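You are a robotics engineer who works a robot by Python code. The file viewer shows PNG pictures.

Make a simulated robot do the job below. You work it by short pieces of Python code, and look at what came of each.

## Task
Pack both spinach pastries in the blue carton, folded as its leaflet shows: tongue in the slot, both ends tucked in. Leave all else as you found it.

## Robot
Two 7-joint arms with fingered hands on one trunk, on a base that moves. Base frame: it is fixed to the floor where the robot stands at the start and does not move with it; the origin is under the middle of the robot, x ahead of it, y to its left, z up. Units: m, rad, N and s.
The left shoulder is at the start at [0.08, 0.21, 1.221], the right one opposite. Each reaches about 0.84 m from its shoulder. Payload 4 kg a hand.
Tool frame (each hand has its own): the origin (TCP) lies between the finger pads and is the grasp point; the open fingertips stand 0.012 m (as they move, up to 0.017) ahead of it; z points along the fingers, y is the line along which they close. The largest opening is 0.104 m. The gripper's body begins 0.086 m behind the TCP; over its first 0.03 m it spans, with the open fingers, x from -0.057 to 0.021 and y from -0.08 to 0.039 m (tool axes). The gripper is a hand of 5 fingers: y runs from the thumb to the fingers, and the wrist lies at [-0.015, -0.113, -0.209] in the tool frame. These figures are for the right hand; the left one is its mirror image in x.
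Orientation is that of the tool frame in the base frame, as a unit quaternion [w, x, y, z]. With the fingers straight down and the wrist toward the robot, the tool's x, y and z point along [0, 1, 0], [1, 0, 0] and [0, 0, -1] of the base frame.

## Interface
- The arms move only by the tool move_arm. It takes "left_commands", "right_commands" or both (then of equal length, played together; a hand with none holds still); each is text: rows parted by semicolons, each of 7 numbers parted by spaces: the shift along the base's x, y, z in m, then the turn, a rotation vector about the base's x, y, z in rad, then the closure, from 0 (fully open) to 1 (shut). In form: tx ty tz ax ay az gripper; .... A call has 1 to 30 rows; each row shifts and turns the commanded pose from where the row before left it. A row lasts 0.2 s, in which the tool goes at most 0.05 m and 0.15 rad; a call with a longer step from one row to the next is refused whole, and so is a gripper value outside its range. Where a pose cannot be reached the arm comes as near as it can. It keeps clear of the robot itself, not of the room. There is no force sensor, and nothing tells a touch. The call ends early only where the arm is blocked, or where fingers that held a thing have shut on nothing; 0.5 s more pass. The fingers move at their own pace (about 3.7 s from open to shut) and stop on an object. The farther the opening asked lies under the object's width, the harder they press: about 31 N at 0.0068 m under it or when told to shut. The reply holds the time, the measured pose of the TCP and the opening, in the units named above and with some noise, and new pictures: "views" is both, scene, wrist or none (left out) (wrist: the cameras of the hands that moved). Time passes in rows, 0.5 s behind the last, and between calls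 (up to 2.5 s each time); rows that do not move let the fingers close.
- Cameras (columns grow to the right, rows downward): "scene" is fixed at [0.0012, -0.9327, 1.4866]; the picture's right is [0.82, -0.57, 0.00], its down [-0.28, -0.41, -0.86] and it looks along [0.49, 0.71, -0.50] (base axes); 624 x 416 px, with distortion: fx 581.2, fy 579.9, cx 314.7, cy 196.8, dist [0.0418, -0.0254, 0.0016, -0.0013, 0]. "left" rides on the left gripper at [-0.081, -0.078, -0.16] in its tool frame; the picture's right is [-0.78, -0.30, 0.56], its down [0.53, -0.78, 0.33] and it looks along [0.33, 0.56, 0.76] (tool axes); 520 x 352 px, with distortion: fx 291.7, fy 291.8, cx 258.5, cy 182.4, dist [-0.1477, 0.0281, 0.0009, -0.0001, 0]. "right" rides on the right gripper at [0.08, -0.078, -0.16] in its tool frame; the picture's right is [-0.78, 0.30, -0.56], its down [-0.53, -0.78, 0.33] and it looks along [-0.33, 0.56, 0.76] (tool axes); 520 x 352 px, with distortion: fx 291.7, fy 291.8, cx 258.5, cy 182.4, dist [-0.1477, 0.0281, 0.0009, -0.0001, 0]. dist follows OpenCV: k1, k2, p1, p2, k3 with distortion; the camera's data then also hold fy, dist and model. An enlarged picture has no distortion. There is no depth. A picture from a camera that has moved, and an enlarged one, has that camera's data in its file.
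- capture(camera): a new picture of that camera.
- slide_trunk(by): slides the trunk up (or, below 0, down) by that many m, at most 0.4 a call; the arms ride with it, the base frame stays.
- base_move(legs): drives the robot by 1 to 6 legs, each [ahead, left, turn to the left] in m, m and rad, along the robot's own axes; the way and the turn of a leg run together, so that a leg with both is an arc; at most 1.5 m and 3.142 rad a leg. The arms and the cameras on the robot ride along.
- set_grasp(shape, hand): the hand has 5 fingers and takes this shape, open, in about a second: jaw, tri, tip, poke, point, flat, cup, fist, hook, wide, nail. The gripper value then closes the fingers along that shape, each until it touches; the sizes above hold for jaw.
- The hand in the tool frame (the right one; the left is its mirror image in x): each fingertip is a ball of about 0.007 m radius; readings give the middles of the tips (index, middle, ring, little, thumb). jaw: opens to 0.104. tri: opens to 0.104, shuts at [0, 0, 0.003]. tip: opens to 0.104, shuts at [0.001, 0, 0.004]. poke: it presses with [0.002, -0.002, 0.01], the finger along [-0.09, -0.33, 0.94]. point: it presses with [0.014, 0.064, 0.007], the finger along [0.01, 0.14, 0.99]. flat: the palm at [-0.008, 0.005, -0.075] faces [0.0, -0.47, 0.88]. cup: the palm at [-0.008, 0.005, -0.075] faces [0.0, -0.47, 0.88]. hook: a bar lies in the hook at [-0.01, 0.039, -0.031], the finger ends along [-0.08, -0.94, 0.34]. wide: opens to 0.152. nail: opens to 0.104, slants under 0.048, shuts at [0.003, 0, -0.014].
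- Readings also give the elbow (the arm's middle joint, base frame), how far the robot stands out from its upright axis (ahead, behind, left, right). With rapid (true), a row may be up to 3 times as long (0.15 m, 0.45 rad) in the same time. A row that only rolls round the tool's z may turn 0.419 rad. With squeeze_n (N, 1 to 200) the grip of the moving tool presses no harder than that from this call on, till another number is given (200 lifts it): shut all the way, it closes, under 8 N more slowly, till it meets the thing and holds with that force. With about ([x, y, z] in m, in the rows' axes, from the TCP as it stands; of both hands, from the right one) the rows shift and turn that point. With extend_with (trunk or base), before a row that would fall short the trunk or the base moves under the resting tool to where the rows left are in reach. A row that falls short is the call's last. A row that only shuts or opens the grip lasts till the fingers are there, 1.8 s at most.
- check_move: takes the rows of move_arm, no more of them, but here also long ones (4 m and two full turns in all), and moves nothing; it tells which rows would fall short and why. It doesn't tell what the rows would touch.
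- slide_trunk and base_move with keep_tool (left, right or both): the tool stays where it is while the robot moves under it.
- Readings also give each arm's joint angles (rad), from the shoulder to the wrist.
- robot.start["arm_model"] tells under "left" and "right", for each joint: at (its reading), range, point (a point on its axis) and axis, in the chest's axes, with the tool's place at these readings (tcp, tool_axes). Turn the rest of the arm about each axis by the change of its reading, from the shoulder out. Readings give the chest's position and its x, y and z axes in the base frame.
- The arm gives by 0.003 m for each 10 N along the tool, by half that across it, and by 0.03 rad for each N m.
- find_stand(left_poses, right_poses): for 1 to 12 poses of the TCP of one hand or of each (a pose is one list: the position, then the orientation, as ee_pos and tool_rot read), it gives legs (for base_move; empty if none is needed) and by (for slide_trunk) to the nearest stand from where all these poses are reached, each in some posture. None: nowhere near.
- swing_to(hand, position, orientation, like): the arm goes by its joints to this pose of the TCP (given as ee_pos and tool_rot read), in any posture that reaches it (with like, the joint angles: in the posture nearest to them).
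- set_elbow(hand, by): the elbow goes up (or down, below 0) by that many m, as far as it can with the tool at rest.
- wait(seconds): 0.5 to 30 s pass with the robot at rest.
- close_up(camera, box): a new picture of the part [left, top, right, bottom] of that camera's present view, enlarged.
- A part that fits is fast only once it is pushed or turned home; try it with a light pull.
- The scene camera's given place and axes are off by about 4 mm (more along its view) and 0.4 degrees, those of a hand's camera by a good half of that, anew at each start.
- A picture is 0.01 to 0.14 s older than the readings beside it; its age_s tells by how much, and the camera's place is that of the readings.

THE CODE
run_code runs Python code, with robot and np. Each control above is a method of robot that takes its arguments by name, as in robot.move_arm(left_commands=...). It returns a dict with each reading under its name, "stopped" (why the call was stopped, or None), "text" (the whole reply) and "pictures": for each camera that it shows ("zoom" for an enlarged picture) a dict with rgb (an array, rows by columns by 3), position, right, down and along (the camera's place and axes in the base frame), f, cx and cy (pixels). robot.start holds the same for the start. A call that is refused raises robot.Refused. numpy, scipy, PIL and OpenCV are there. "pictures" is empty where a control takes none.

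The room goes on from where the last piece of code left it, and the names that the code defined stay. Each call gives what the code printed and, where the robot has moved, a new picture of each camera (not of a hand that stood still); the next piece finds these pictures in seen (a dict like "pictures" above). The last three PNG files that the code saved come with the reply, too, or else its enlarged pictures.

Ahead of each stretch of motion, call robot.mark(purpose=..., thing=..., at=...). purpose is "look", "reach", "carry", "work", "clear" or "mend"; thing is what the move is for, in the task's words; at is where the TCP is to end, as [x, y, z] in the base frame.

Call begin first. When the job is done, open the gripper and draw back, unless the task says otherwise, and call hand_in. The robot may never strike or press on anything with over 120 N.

Request:
begin()

```text
The code runs in /workdir/runs/start0.
clock: 0.0
left_ee_pos: [0.4481, 0.113, 0.9669]
left_tool_rot: [0.0, 0.707, 0.707, -0.001]
left_grip_width: 0.1038
left_shape: jaw
left_fingertips: [[-0.0053, 0.0581, 0.003], [0.0109, 0.0592, 0.004], [0.028, 0.0602, 0.0002], [0.0429, 0.0575, -0.0186], [0.0007, -0.0591, 0.0016]]
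left_joint angles: [-0.176, 0.367, -0.154, 2.08, -0.15, -1.824, 0.253]
left_elbow: [0.1662, 0.2002, 0.9346]
right_ee_pos: [0.3503, -0.3031, 0.9756]
right_tool_rot: [-0.001, 0.707, 0.707, -0.001]
right_grip_width: 0.1036
right_shape: jaw
right_fingertips: [[0.006, 0.0576, 0.0031], [-0.0112, 0.0585, 0.0038], [-0.0274, 0.0597, -0.0004], [-0.0427, 0.0569, -0.0182], [0.0003, -0.0593, 0.0016]]
right_joint angles: [0.307, 0.218, 0.323, 2.358, 0.332, -2.005, -0.414]
right_elbow: [0.1261, -0.2176, 0.9275]
trunk travel left (down, up): [-0.596, 0.244]
robot x, y, heading: [0.0016, -0.0028, 0.004]
stands out: [0.524, 0.27, 0.284, 0.366]
chest position: [0.0024, -0.0003, 1.2213]
chest axes: [[1.0, 0.0, -0.0018], [0.0, 1.0, 0.0004], [0.0018, -0.0004, 1.0]]
at 0 s; pictures: scene, right, left
```

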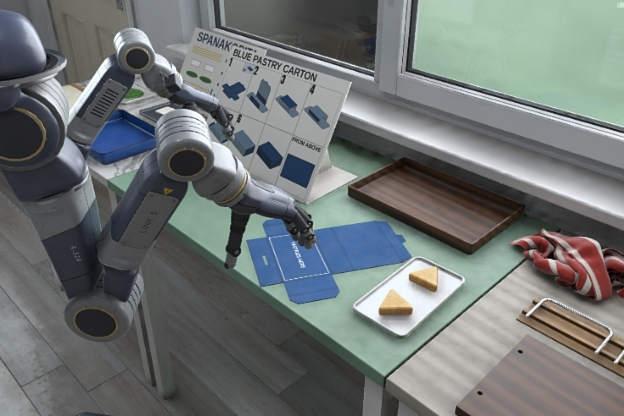

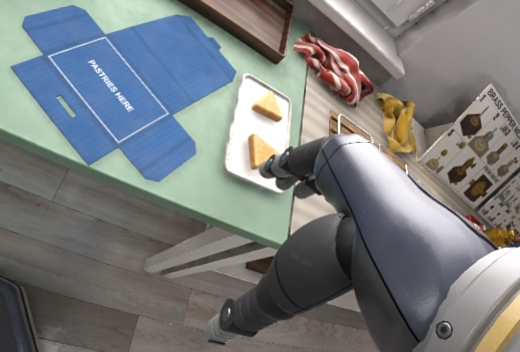

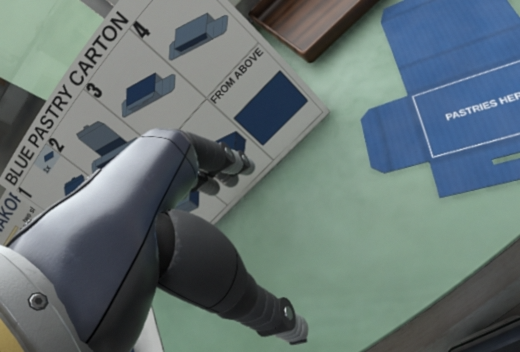

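```python
from PIL import Image
import json
print(robot.start.keys())
print(robot.start['arm_model'])
def save(p,name):
    Image.fromarray(np.asarray(p['rgb']).astype('uint8')).save(name)
r=robot.close_up(camera='scene',box=[180,20,360,210]); save(r['pictures']['zoom'],'a.png'); print(r['text']); print(r['pictures']['zoom']['rgb'].shape)
r=robot.close_up(camera='scene',box=[230,200,480,345]); save(r['pictures']['zoom'],'b.png')
r=robot.close_up(camera='left',box=[0,0,340,260]); save(r['pictures']['zoom'],'c.png')
```

```text
dict_keys(['stopped', 'text', 'clock', 'left_ee_pos', 'left_tool_rot', 'left_grip_width', 'left_shape', 'left_fingertips', 'left_joint angles', 'left_elbow', 'right_ee_pos', 'right_tool_rot', 'right_grip_width', 'right_shape', 'right_fingertips', 'right_joint angles', 'right_elbow', 'trunk travel left (down, up)', 'robot x, y, heading', 'stands out', 'chest position', 'chest axes', 'pictures', 'arm_model'])
{'left': {'at': [-0.17663, 0.36704, -0.15376, 2.08008, -0.15097, -1.82422, 0.25307], 'range': [[-1.8675, 1.8675], [-1.15192, 2.16421], [-2.56563, 2.56563], [0.03491, 2.56563], [-2.86234, 2.86234], [-2.00713, 2.00713], [-3.00197, 3.00197]], 'point': [[0.0777, 0.2105, 0.0702], [0.0778, 0.2105, 0.0002], [0.1097, 0.2048, -0.0838], [0.1666, 0.1977, -0.2868], [0.2091, 0.1786, -0.2005], [0.3306, 0.1293, -0.0442], [0.3729, 0.1292, -0.1]], 'axis': [[-0.0018, 0.0004, 1.0], [-0.1757, -0.9844, 0.0001], [-0.3549, 0.0634, 0.9328], [-0.3142, -0.9477, -0.0551], [-0.5958, 0.2421, -0.7658], [-0.1995, -0.9682, -0.1508], [-0.6038, 0.0002, 0.7971]], 'slides': [False, False, False, False, False, False, False], 'tcp': [0.4446, 0.1142, -0.2532], 'tool_axes': [[-0.0001, 1.0, -0.0003], [1.0, 0.0001, 0.0025], [0.0025, -0.0003, -1.0]]}, 'right': {'at': [0.30735, 0.21799, 0.32236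, 2.35881, 0.33196, -2.00608, -0.41347], 'range': [[-1.8675, 1.8675], [-1.15192, 2.16421], [-2.56563, 2.56563], [0.03491, 2.56563], [-2.86234, 2.86234], [-2.00713, 2.00713], [-3.00197, 3.00197]], 'point': [[0.0777, -0.2095, 0.0703], [0.0778, -0.2095, 0.0003], [0.0965, -0.2154, -0.0875], [0.1244, -0.2176, -0.2966], [0.1495, -0.2434, -0.2053], [0.2325, -0.3176, -0.0344], [0.2748, -0.3176, -0.0902]], 'axis': [[0.0018, -0.0004, -1.0], [-0.3025, -0.9532, -0.0002], [0.2079, -0.0658, -0.9759], [-0.5817, -0.8105, -0.0693], [0.4072, -0.3639, 0.8377], [-0.3205, -0.9158, -0.242], [0.6037, -0.0006, -0.7972]], 'slides': [False, False, False, False, False, False, False], 'tcp': [0.3465, -0.3027, -0.2434], 'tool_axes': [[0.0003, 1.0, -0.0006], [1.0, -0.0003, 0.0024], [0.0024, -0.0006, -1.0]]}}
2.18 times; it has an f, cx and cy of its own
(414, 624, 3)
at 0 s; pictures: a.png, b.png, c.png
```

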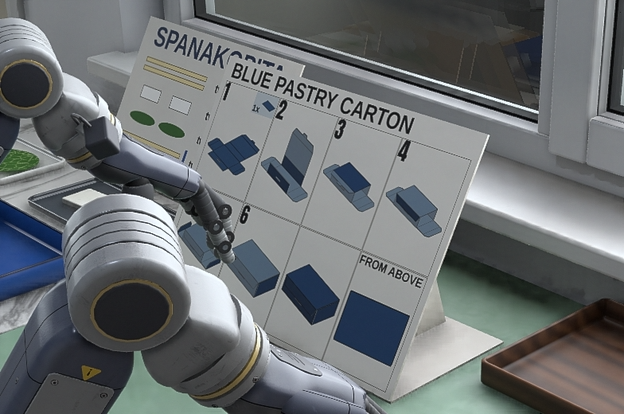

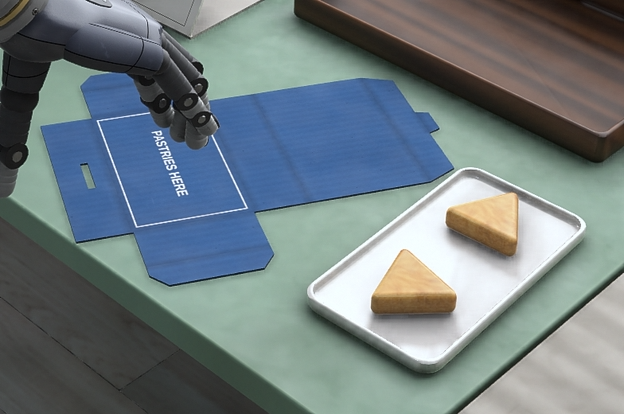

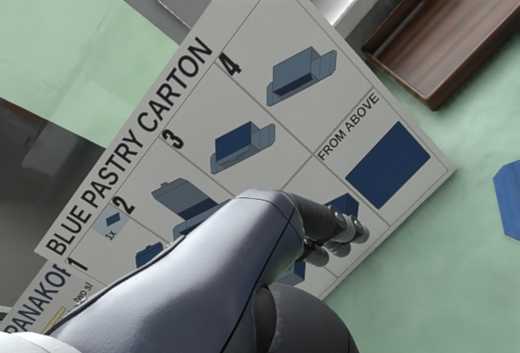

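```python
def zoom(cam,box,name,scale=1):
    r=robot.close_up(camera=cam,box=box); p=r['pictures']['zoom']
    im=Image.fromarray(np.asarray(p['rgb']).astype('uint8'))
    if scale!=1: im=im.resize((int(im.width*scale),int(im.height*scale)),Image.LANCZOS)
    im.save(name); print(r['text'].split('\n')[0]); return p
zoom('scene',[210,55,290,120],'a.png',2)
zoom('scene',[265,75,345,140],'b.png',2)
zoom('scene',[205,110,320,190],'c.png',2)
```

```text
6.36 times; it has an f, cx and cy of its own
6.36 times; it has an f, cx and cy of its own
5.17 times; it has an f, cx and cy of its own
at 0 s; pictures: a.png, b.png, c.png
```

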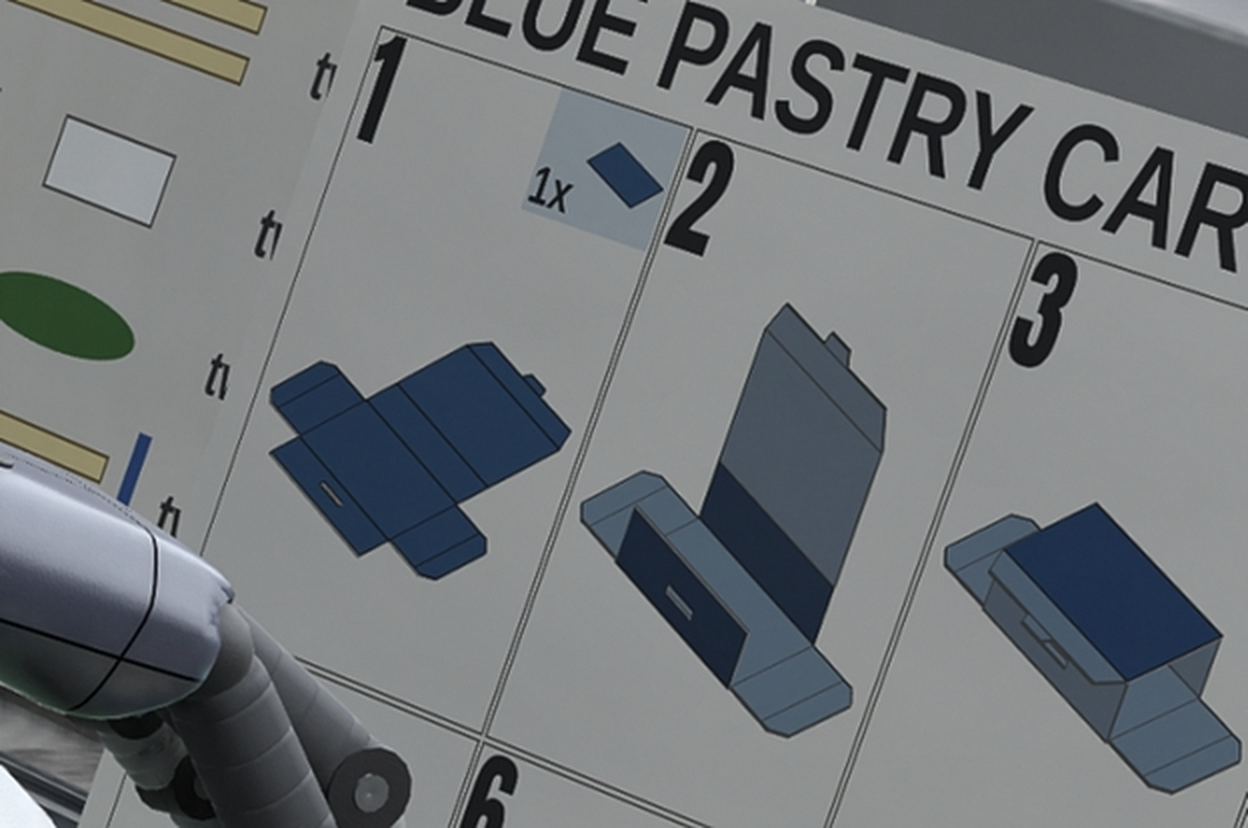

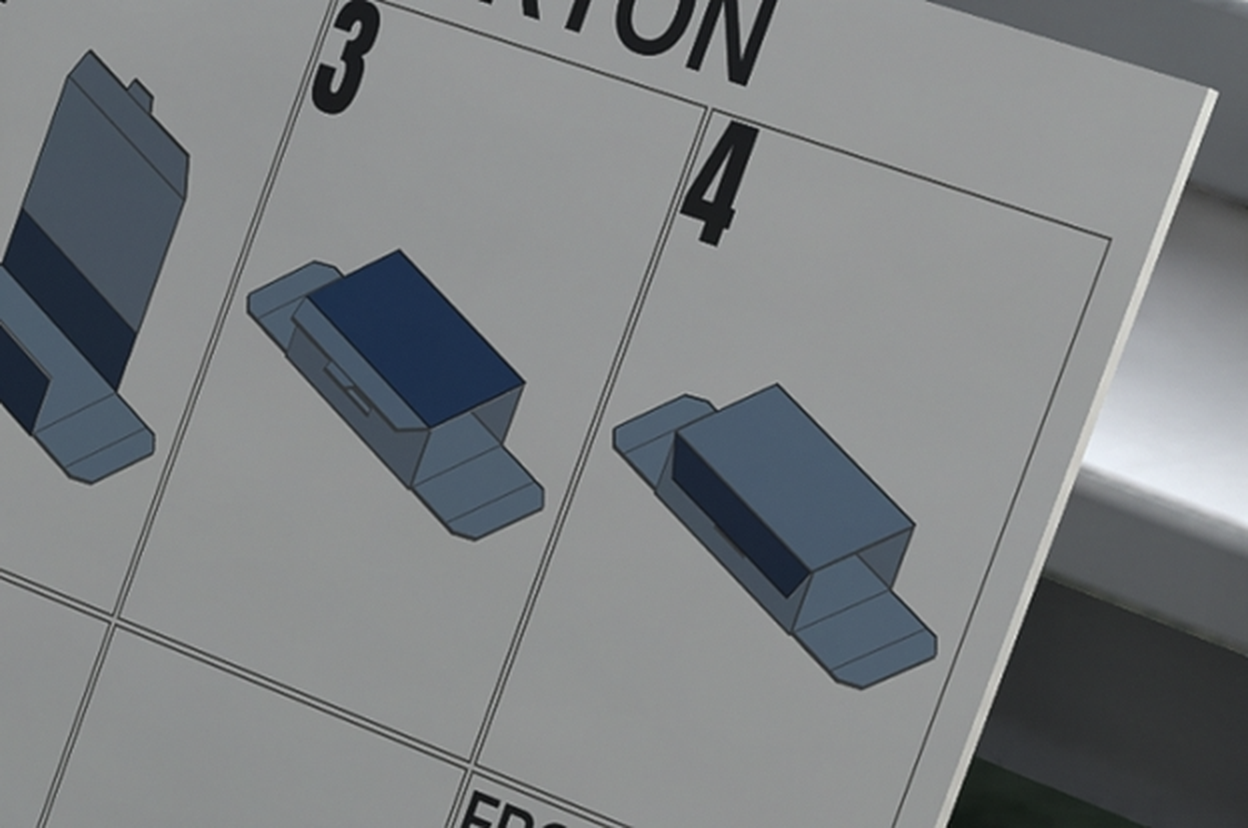

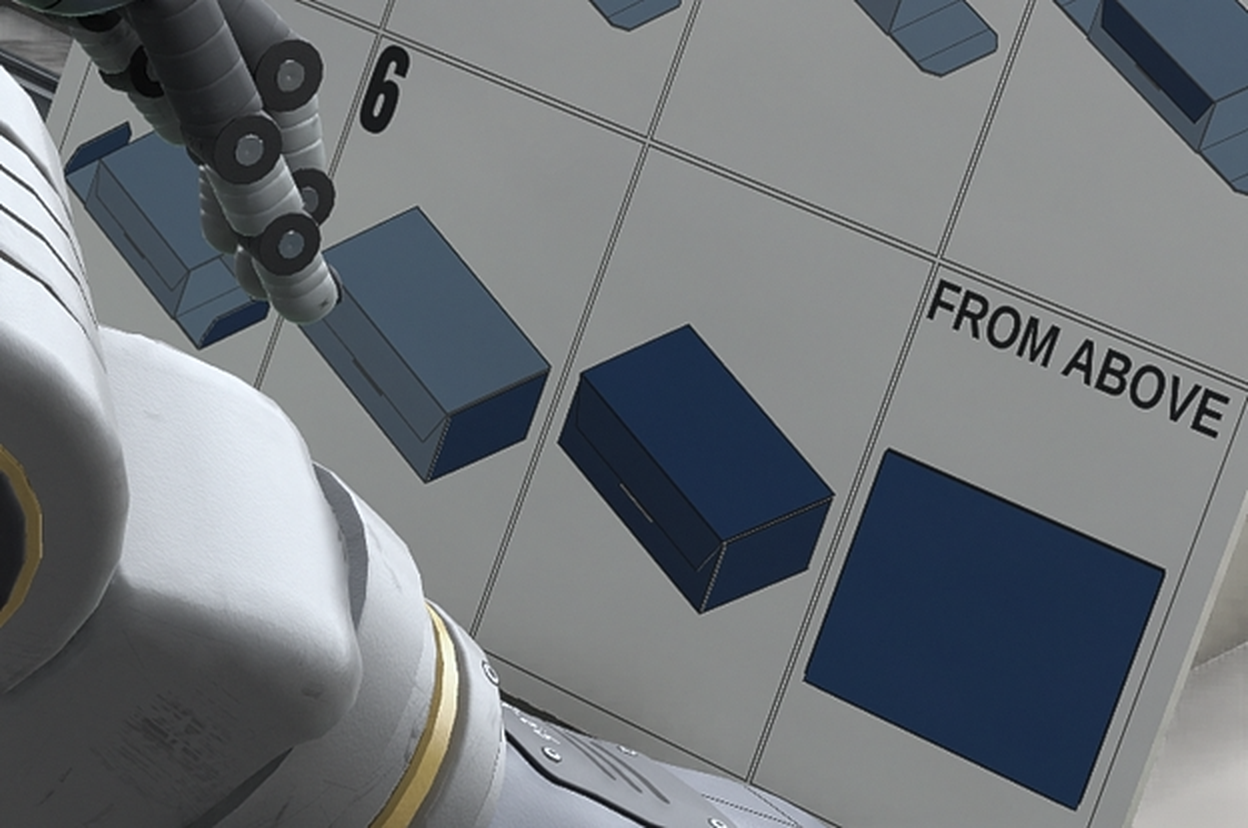

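```python
zoom('scene',[272,88,312,122],'a.png',2)
zoom('right',[0,0,260,190],'b.png',2)
zoom('left',[350,0,520,215],'c.png',2)
```

```text
12.17 times; it has an f, cx and cy of its own
1.54 times; it has an f, cx and cy of its own
1.37 times; it has an f, cx and cy of its own
at 0 s; pictures: a.png, b.png, c.png
```

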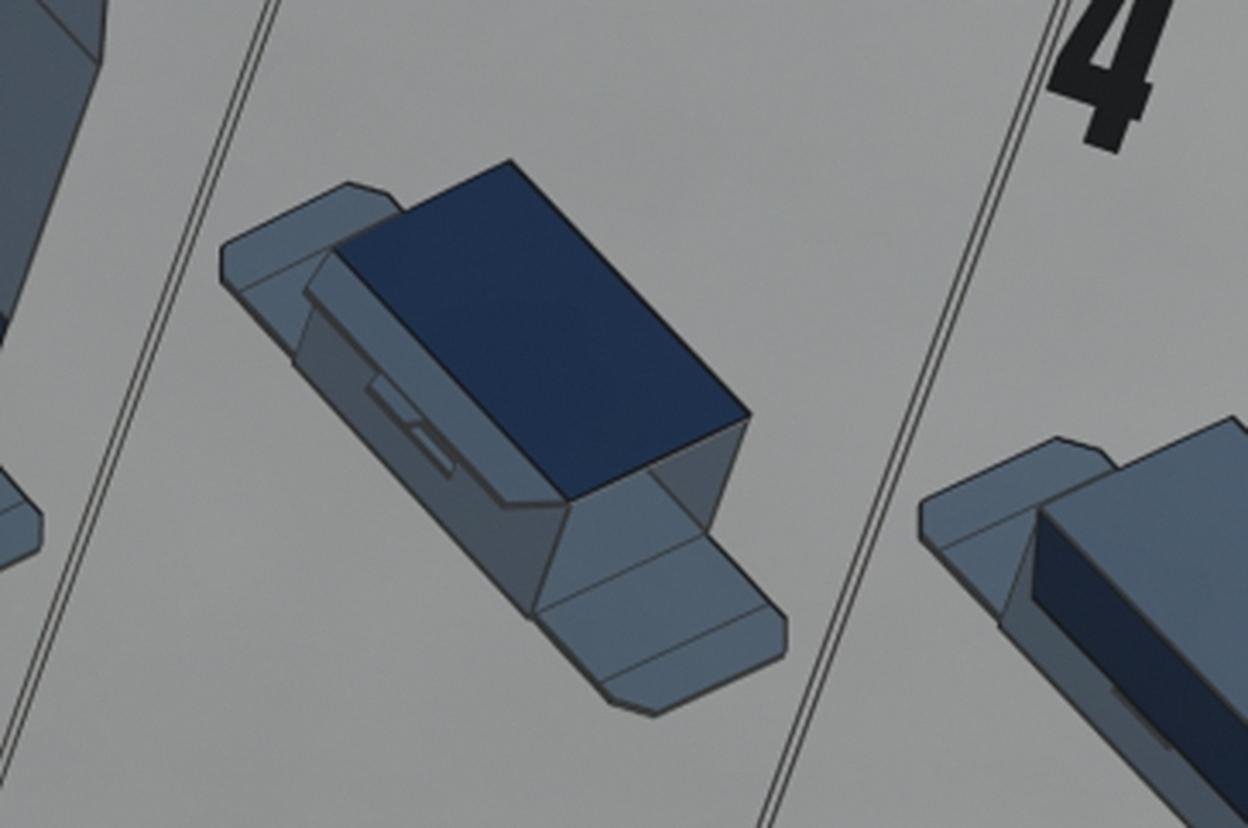

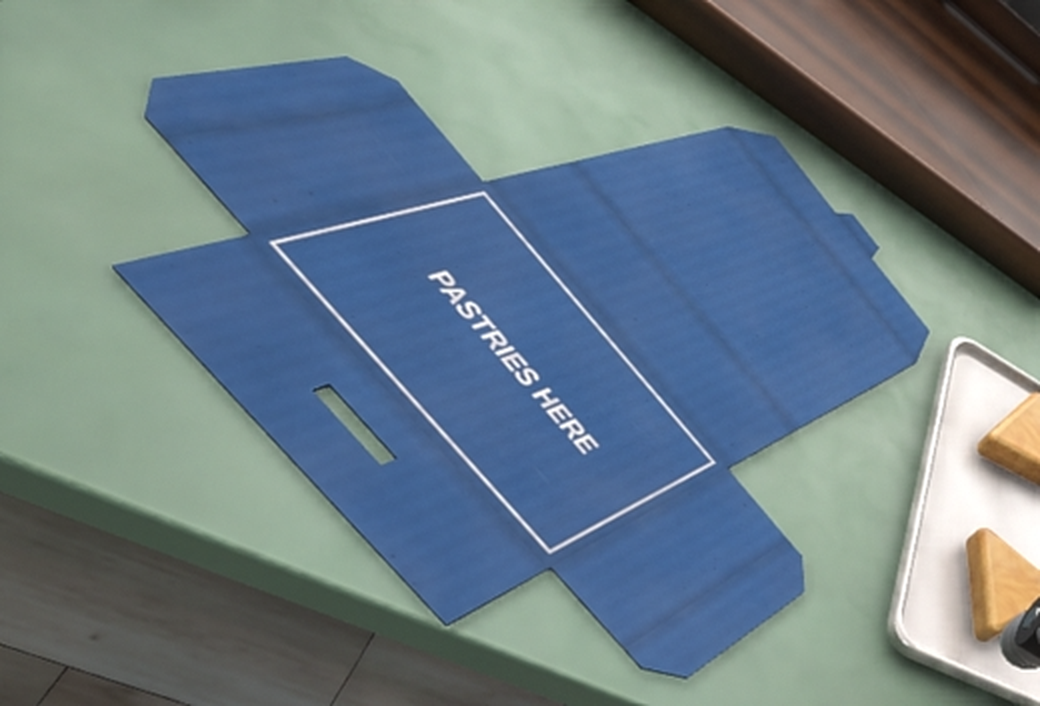

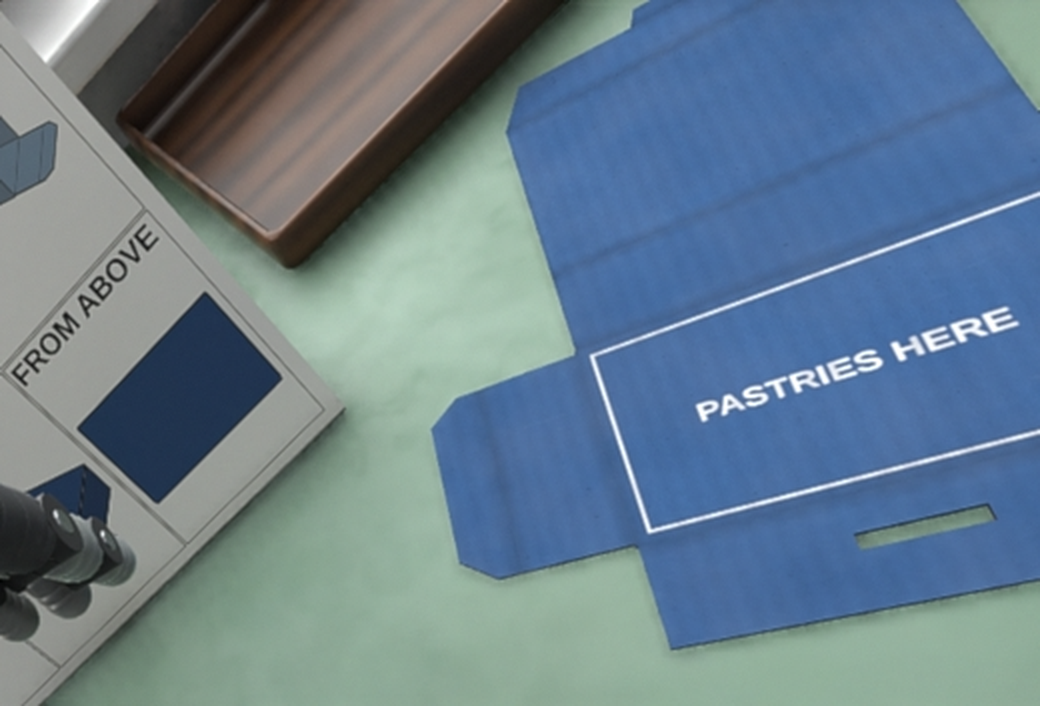

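```python
import cv2
from scipy.spatial.transform import Rotation as Rot
def cam(p):
    return np.array(p['position']),np.array(p['right']),np.array(p['down']),np.array(p['along'])
def Kd(p):
    K=np.array([[p['f'],0,p['cx']],[0,p.get('fy',p['f']),p['cy']],[0,0,1.]])
    d=np.array(p['dist'],float) if p.get('dist') is not None else np.zeros(5)
    return K,d
def ray(p,u,v):
    K,d=Kd(p); o,r,dn,a=cam(p)
    x,y=cv2.undistortPoints(np.array([[[u,v]]],float),K,d)[0,0]
    w=r*x+dn*y+a
    return o,w/np.linalg.norm(w)
def proj(p,P):
    K,d=Kd(p); o,r,dn,a=cam(p)
    P=np.atleast_2d(P)-o
    C=np.stack([P@r,P@dn,P@a],1)
    x=C[:,0]/C[:,2]; y=C[:,1]/C[:,2]; r2=x*x+y*y
    f=1+d[0]*r2+d[1]*r2**2+d[4]*r2**3
    xd=x*f+2*d[2]*x*y+d[3]*(r2+2*x*x); yd=y*f+d[2]*(r2+2*y*y)+2*d[3]*x*y
    return np.stack([K[0,0]*xd+K[0,2],K[1,1]*yd+K[1,2]],1)
def onz(p,u,v,z):
    o,w=ray(p,u,v); return o+w*(z-o[2])/w[2]
def tri(obs):
    A=np.zeros((3,3));b=np.zeros(3);rs=[]
    for p,u,v in obs:
        o,w=ray(p,u,v);M=np.eye(3)-np.outer(w,w);A+=M;b+=M@o;rs.append((o,M))
    X=np.linalg.solve(A,b)
    return X,[round(float(np.linalg.norm(M@(X-o))),4) for o,M in rs]
np.set_printoptions(precision=4,suppress=True,linewidth=160)
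S=zoom('scene',[235,210,425,315],'a.png',2)
R=zoom('right',[0,0,260,190],'b.png',2)
L=zoom('left',[350,0,520,215],'c.png',2)
print({k:v for k,v in S.items() if k!='rgb'})
print({k:v for k,v in robot.start['pictures']['scene'].items() if k!='rgb'})
h=lambda u,v:((u+.5)/2-.5,(v+.5)/2-.5)
for a,b in [((272,243),(650,532)),((484,193),(592,356)),((113,266),(671,650)),((313,390),(860,549))]:
    print(tri([(R,*h(*a)),(L,*h(*b))]))
```

```text
3.29 times; it has an f, cx and cy of its own
1.54 times; it has an f, cx and cy of its own
1.37 times; it has an f, cx and cy of its own
{'position': array([ 0.0012, -0.9327,  1.4866]), 'right': array([ 0.8238, -0.5668,  0.    ]), 'down': array([-0.2847, -0.4138, -0.8647]), 'along': array([ 0.4901,  0.7124, -0.5023]), 'f': 1910.0, 'cx': 261.6, 'cy': -8.9, 'age_s': 0.119}
{'position': array([ 0.0012, -0.9327,  1.4866]), 'right': array([ 0.8238, -0.5668,  0.    ]), 'down': array([-0.2847, -0.4138, -0.8647]), 'along': array([ 0.4901,  0.7124, -0.5023]), 'f': 581.2, 'cx': 314.7, 'cy': 196.8, 'fy': 579.9, 'dist': array([ 0.0418, -0.0254,  0.0016, -0.0013,  0.    ]), 'model': 'radial', 'age_s': 0.119}
(array([ 0.5103, -0.0334,  0.7746]), [0.0007, 0.0007])
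(array([ 0.5961, -0.0633,  0.7748]), [0.0014, 0.0014])
(array([ 0.4655, -0.0119,  0.7739]), [0.0001, 0.0001])
(array([ 0.4656, -0.0798,  0.7751]), [0.0006, 0.0006])
at 0 s; pictures: a.png, b.png, c.png
```

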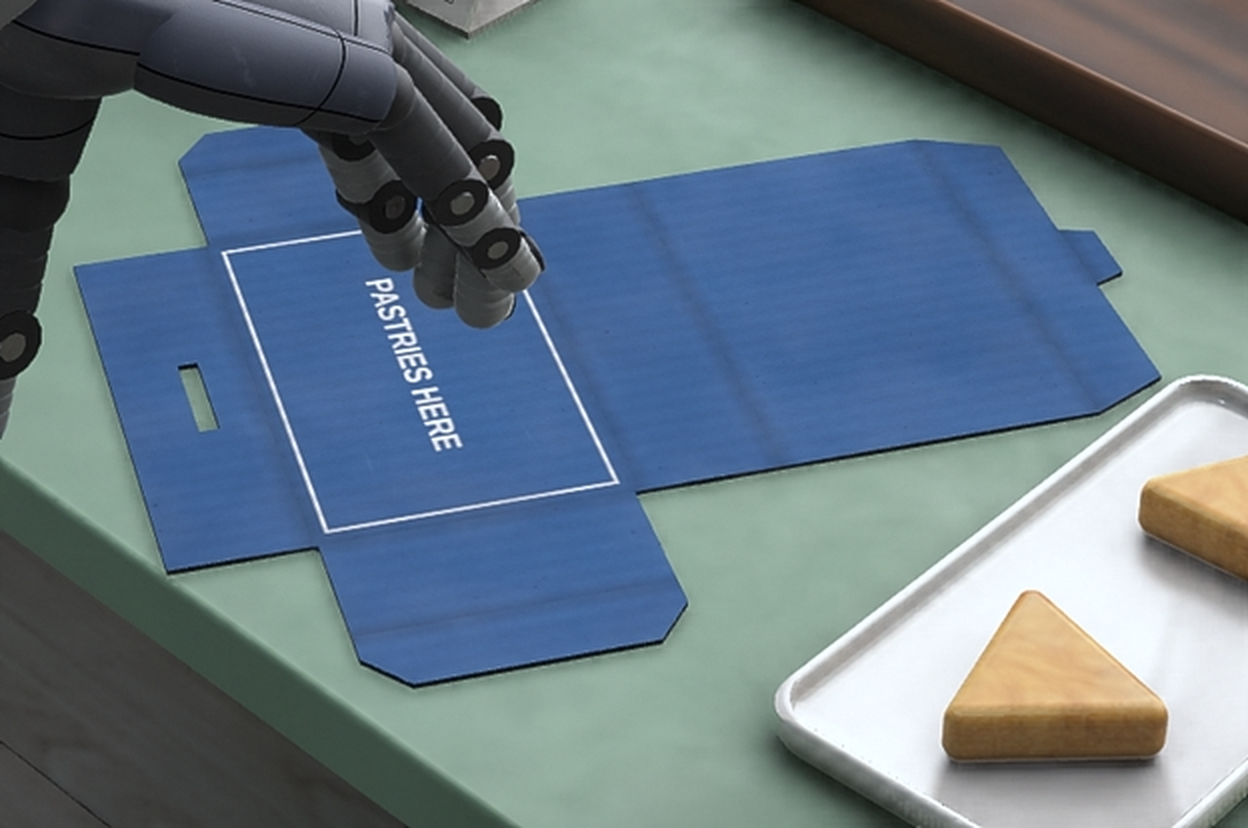

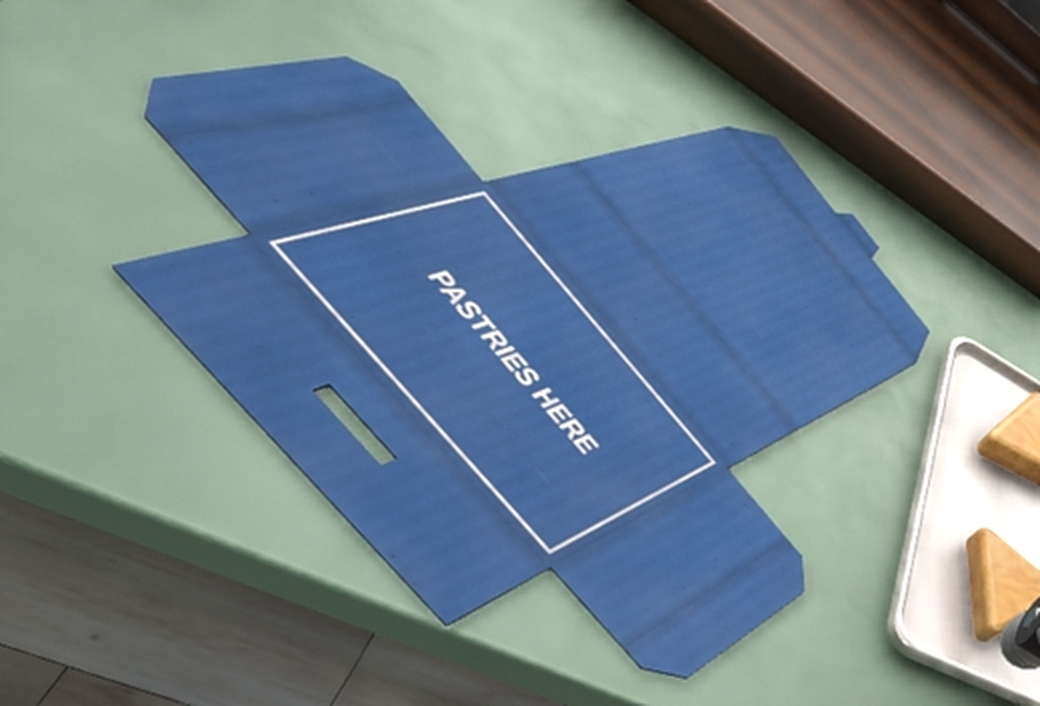

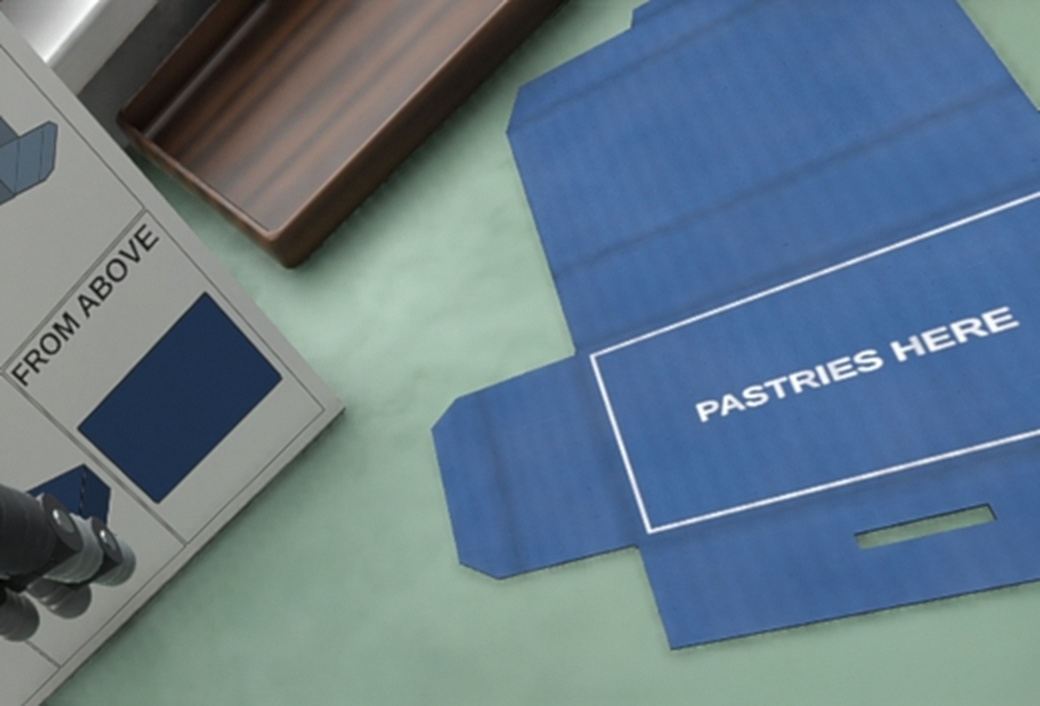

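```python
for a,b,c in [((272,243),(650,532),(223,253)),((113,266),(671,650),(75,267)),((313,390),(860,549),(179,368))]:
    print(tri([(R,*h(*a)),(L,*h(*b)),(S,*h(*c))]))
for a,c in [((551,552),(328,531)),((714,462),(618,483)),((447,624),(167,570)),((929,331),(1159,377))]:
    print(tri([(R,*h(*a)),(S,*h(*c))]))
def ortho(p,z,c,half,res,name,ang=0,grid=0.02):
    # up in picture = +u (x rotated by ang), left = +v
    nu=int(2*half[0]/res); nv=int(2*half[1]/res)
    U=half[0]-np.arange(nu)*res; V=half[1]-np.arange(nv)*res
    UU,VV=np.meshgrid(U,V,indexing='ij')
    ca,sa=np.cos(ang),np.sin(ang)
    P=np.stack([c[0]+UU*ca-VV*sa,c[1]+UU*sa+VV*ca,np.full_like(UU,z)],-1).reshape(-1,3)
    uv=proj(p,P).reshape(nu,nv,2).astype('float32')
    im=cv2.remap(np.asarray(p['rgb']).astype('uint8'),uv[...,0],uv[...,1],cv2.INTER_CUBIC)
    if grid:
        ov=im.copy()
        for k in range(-50,51):
            g=k*grid
            if abs(g)<half[0]:
                y=int(round((half[0]-g)/res)); cv2.line(ov,(0,y),(nv,y),(255,255,0),1); cv2.putText(im,'%.2f'%(g+(c[0] if ang==0 else 0)),(2,y-2),0,0.4,(255,0,0),1)
            if abs(g)<half[1]:
                x=int(round((half[1]-g)/res)); cv2.line(ov,(x,0),(x,nu),(255,255,0),1); cv2.putText(im,'%.2f'%(g+(c[1] if ang==0 else 0)),(x+2,12+12*(k%2)),0,0.4,(255,0,0),1)
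        im=cv2.addWeighted(im,0.75,ov,0.25,0)
    Image.fromarray(im).save(name); return im
S2=robot.close_up(camera='scene',box=[200,130,540,360])['pictures']['zoom']
ortho(S2,0.774,(0.65,-0.15),(0.3,0.4),0.0007,'a.png',grid=0.05)
ortho(robot.start['pictures']['right'],0.774,(0.65,-0.15),(0.3,0.4),0.0007,'b.png',grid=0.05)
ortho(robot.start['pictures']['left'],0.774,(0.65,0.1),(0.3,0.4),0.0007,'c.png',grid=0.05);
```

```text
(array([ 0.5045, -0.0333,  0.7859]), [0.0053, 0.0027, 0.0037])
(array([ 0.4612, -0.0124,  0.785 ]), [0.0052, 0.0023, 0.0038])
(array([ 0.4615, -0.0787,  0.785 ]), [0.0047, 0.0026, 0.0034])
(array([ 0.4503, -0.1793,  0.7944]), [0.0006, 0.0006])
(array([ 0.5332, -0.2069,  0.7922]), [0.0014, 0.0014])
(array([ 0.4039, -0.1681,  0.7945]), [0.0002, 0.0002])
(array([ 0.7016, -0.2572,  0.7898]), [0.0026, 0.0026])
at 0 s; pictures: a.png, b.png, c.png
```

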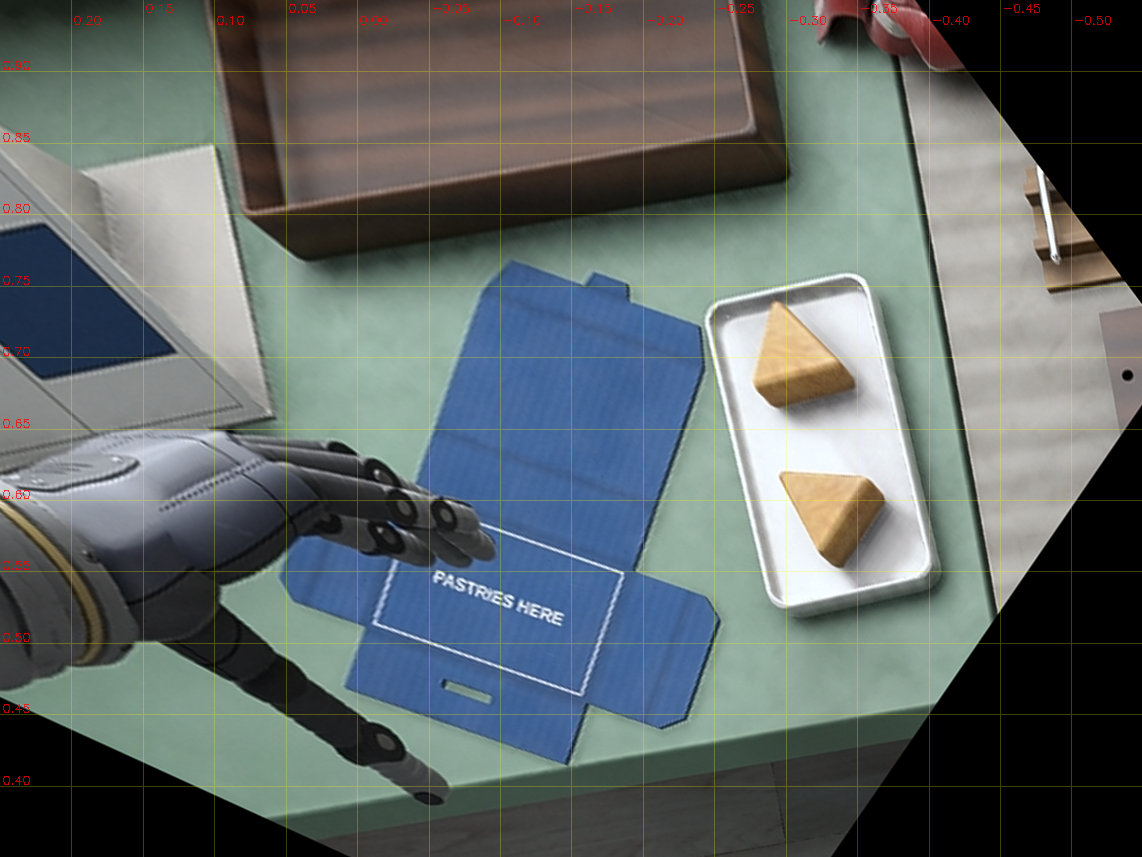

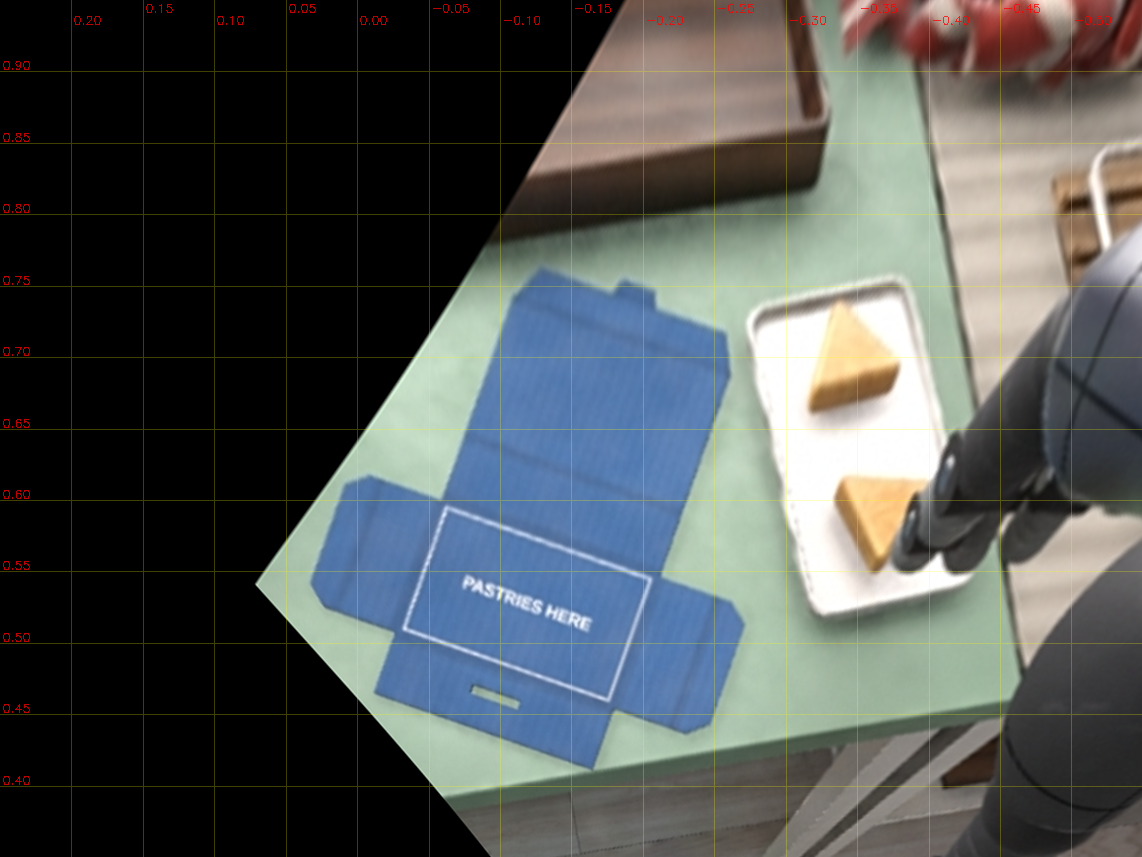

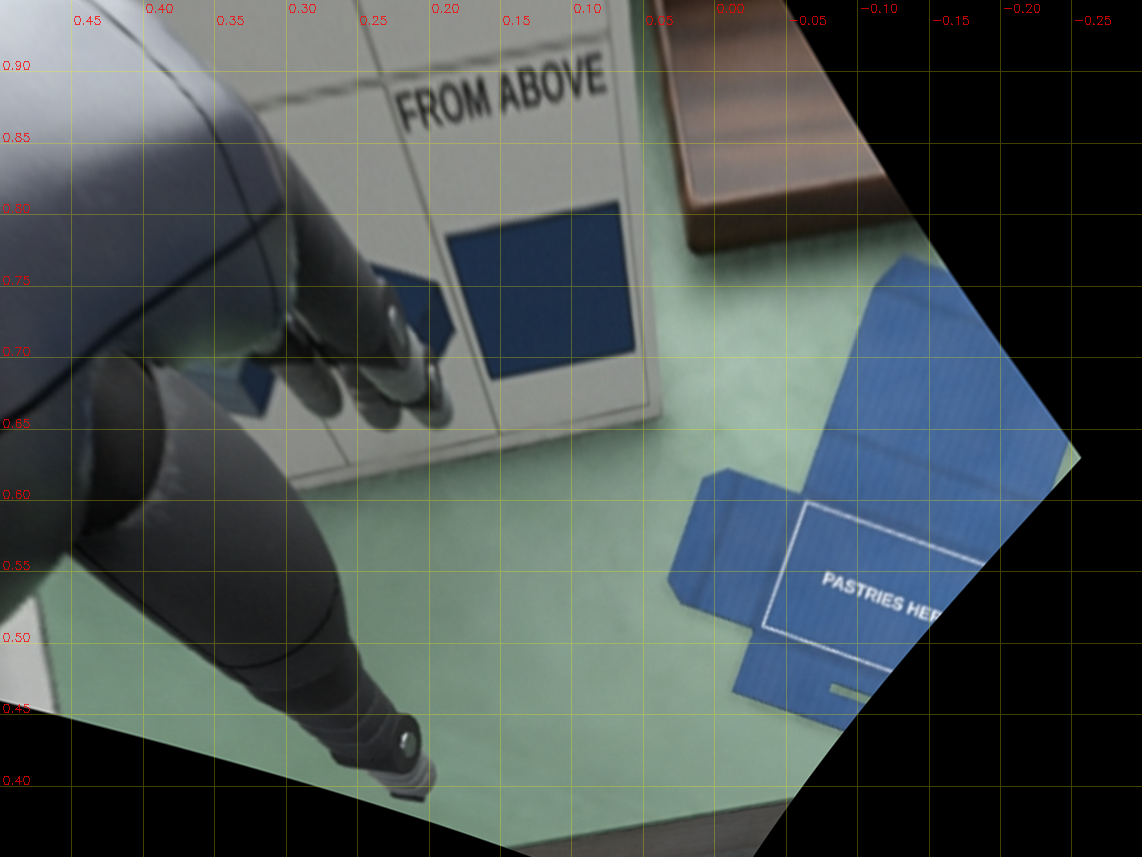

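```python
z0=0.776
pts={'wFL':(272,243),'wBL':(484,193),'wBR':(714,462),'wFR':(551,552)}
W={k:onz(R,*h(*v),z0) for k,v in pts.items()}
C0=sum(W.values())/4
dv=(W['wFL']-W['wFR']+W['wBL']-W['wBR'])/2; du=(W['wBL']-W['wFL']+W['wBR']-W['wFR'])/2
print(W,C0,np.linalg.norm(du),np.linalg.norm(dv),np.degrees(np.arctan2(du[1],du[0])),np.degrees(np.arctan2(dv[1],dv[0]))-90)
ang=np.radians(-19.2)
def loc(P,C=None,a=None):
    C=C0 if C is None else C; a=ang if a is None else a
    return Rot.from_euler('z',-a).apply(np.array(P)-C)
for k,v in {'frontL':(113,266),'frontR':(447,624),'slot1':(313,390),'slot2':(329,384),'slot3':(397,457),'slot4':(381,464),'inFL':(248,235),'inFR':(551,570),'inBR':(730,468),'inBL':(484,182),'endL1':(145,117),'endL2':(153,79),'endL3':(347,57),'endL4':(398,80),'endR1':(641,667),'endR2':(686,678),'endR3':(804,590),'endR4':(802,555),'fl1':(728,127),'fl2':(777,137),'t1':(835,212),'t2':(852,214),'t3':(880,247),'t4':(874,260),'fl3':(929,331),'fl4':(918,361),'cr':(580,162),'cr2':(798,430)}.items():
    print(k,loc(onz(R,*h(*v),z0)))
Rz=robot.close_up(camera='right',box=[100,0,250,110])['pictures']['zoom']
Rz2=robot.close_up(camera='right',box=[0,30,200,190])['pictures']['zoom']
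c=C0+Rot.from_euler('z',ang).apply([0.14,0,0])
ortho(Rz,z0,c,(0.11,0.12),0.00025,'a.png',ang=ang,grid=0.02)
ortho(Rz2,z0,C0,(0.12,0.17),0.0003,'b.png',ang=ang,grid=0.02)
zoom('scene',[380,220,420,250],'c.png',2);
```

```text
{'wFL': array([ 0.5087, -0.0341,  0.776 ]), 'wBL': array([ 0.5932, -0.0638,  0.776 ]), 'wBR': array([ 0.5437, -0.2061,  0.776 ]), 'wFR': array([ 0.4592, -0.1768,  0.776 ])} [ 0.5262 -0.1202  0.776 ] 0.08952689479511697 0.1508612316470145 -19.2513829727635 -19.140722437197994
frontL [-0.0937  0.0808  0.    ]
frontR [-0.0937 -0.0802  0.    ]
slot1 [-0.0715  0.0176  0.    ]
slot2 [-0.0655  0.0178  0.    ]
slot3 [-0.0651 -0.0169  0.    ]
slot4 [-0.0715 -0.017   0.    ]
inFL [-0.0499  0.0807  0.    ]
inFR [-0.0497 -0.0817  0.    ]
inBR [ 0.0495 -0.0813  0.    ]
inBL [0.0486 0.0802 0.    ]
endL1 [-0.0488  0.1332  0.    ]
endL2 [-0.0364  0.1477  0.    ]
endL3 [0.0365 0.1472 0.    ]
endL4 [0.049  0.1336 0.    ]
endR1 [-0.049  -0.1332  0.    ]
endR2 [-0.0375 -0.1475  0.    ]
endR3 [ 0.0364 -0.1471  0.    ]
endR4 [ 0.0486 -0.1333  0.    ]
fl1 [0.1977 0.0794 0.    ]
fl2 [0.2249 0.0672 0.    ]
t1 [0.2238 0.0158 0.    ]
t2 [0.2346 0.0114 0.    ]
t3 [ 0.236  -0.0125  0.    ]
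t4 [ 0.2244 -0.0182  0.    ]
fl3 [ 0.2234 -0.0688  0.    ]
fl4 [ 0.1993 -0.0808  0.    ]
cr [0.0993 0.0791 0.    ]
cr2 [ 0.0966 -0.0815  0.    ]
13.78 times; it has an f, cx and cy of its own
at 0 s; pictures: a.png, b.png, c.png
```

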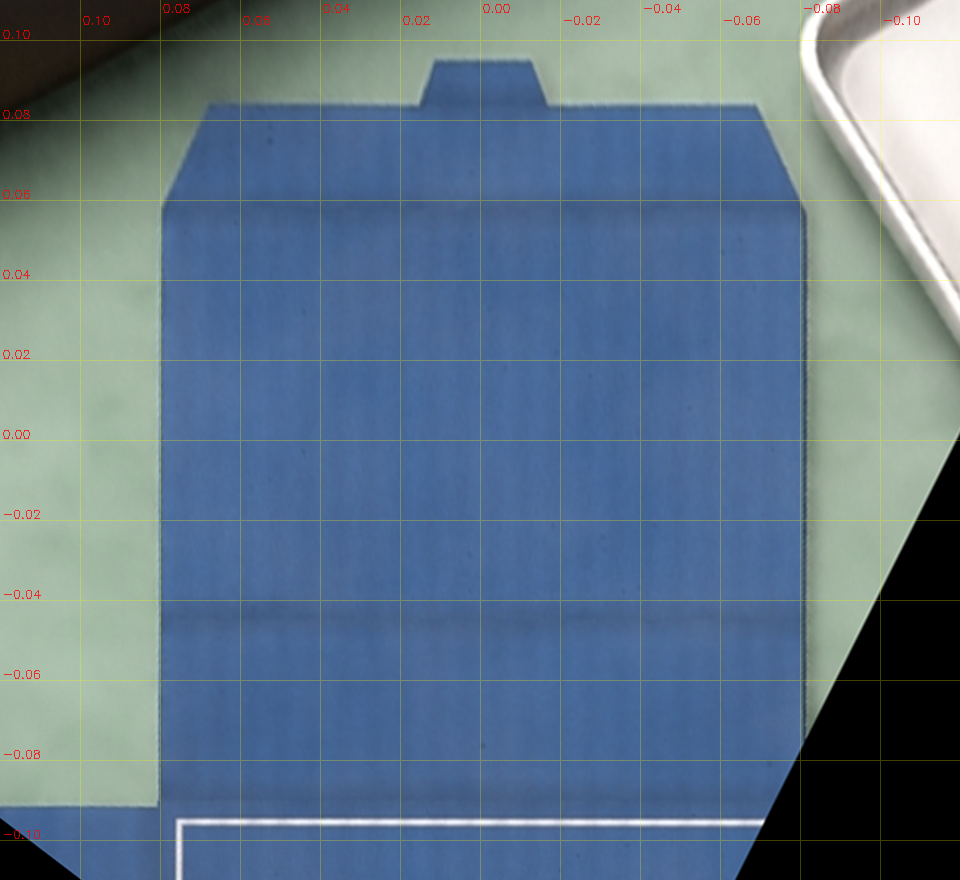

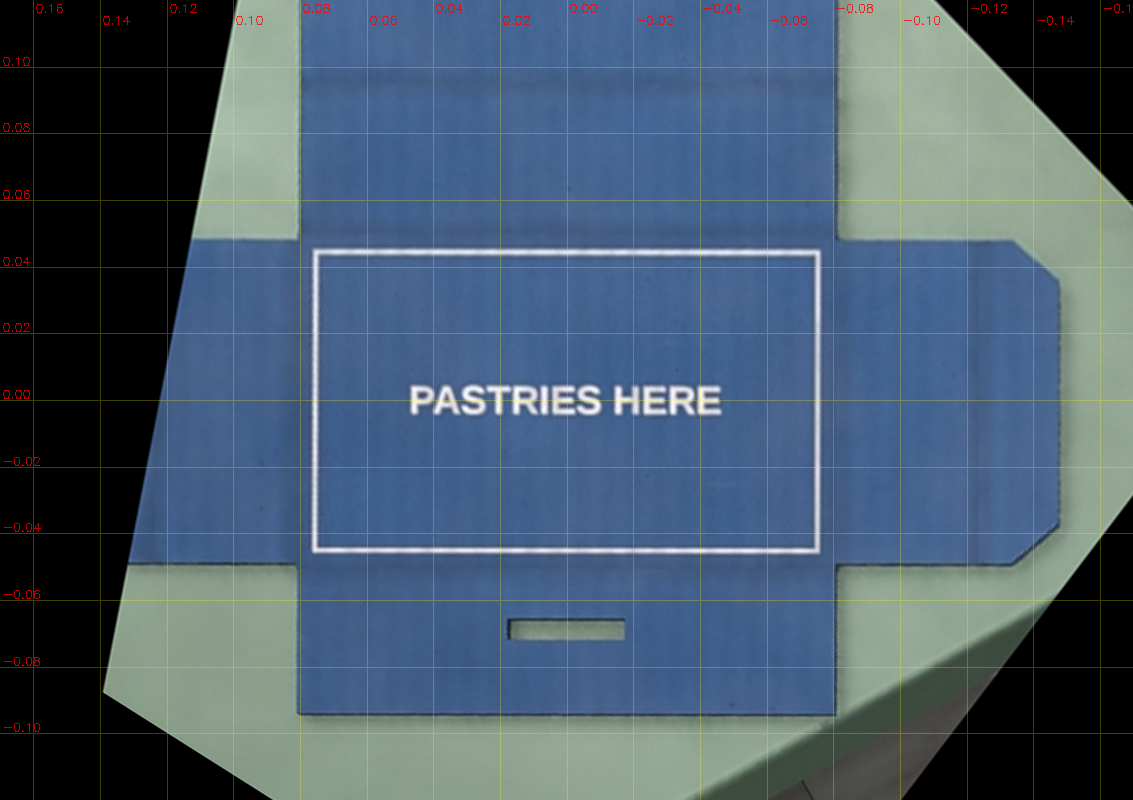

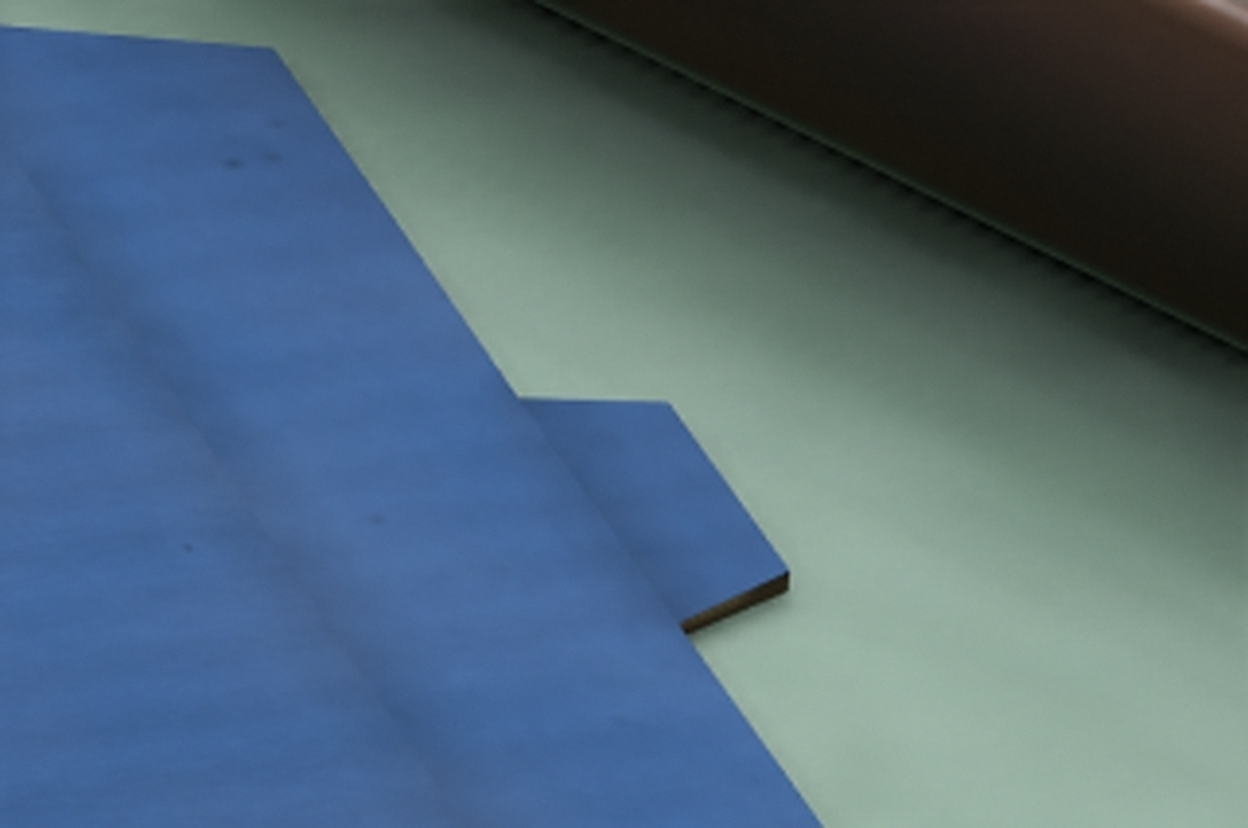

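```python
Za=zoom('scene',[250,265,345,310],'a.png',2)
Zb=zoom('scene',[325,240,420,290],'b.png',2)
Zc=zoom('right',[60,110,210,190],'c.png',2);
```

```text
6.58 times; it has an f, cx and cy of its own
6.58 times; it has an f, cx and cy of its own
3.11 times; it has an f, cx and cy of its own
at 0 s; pictures: a.png, b.png, c.png
```

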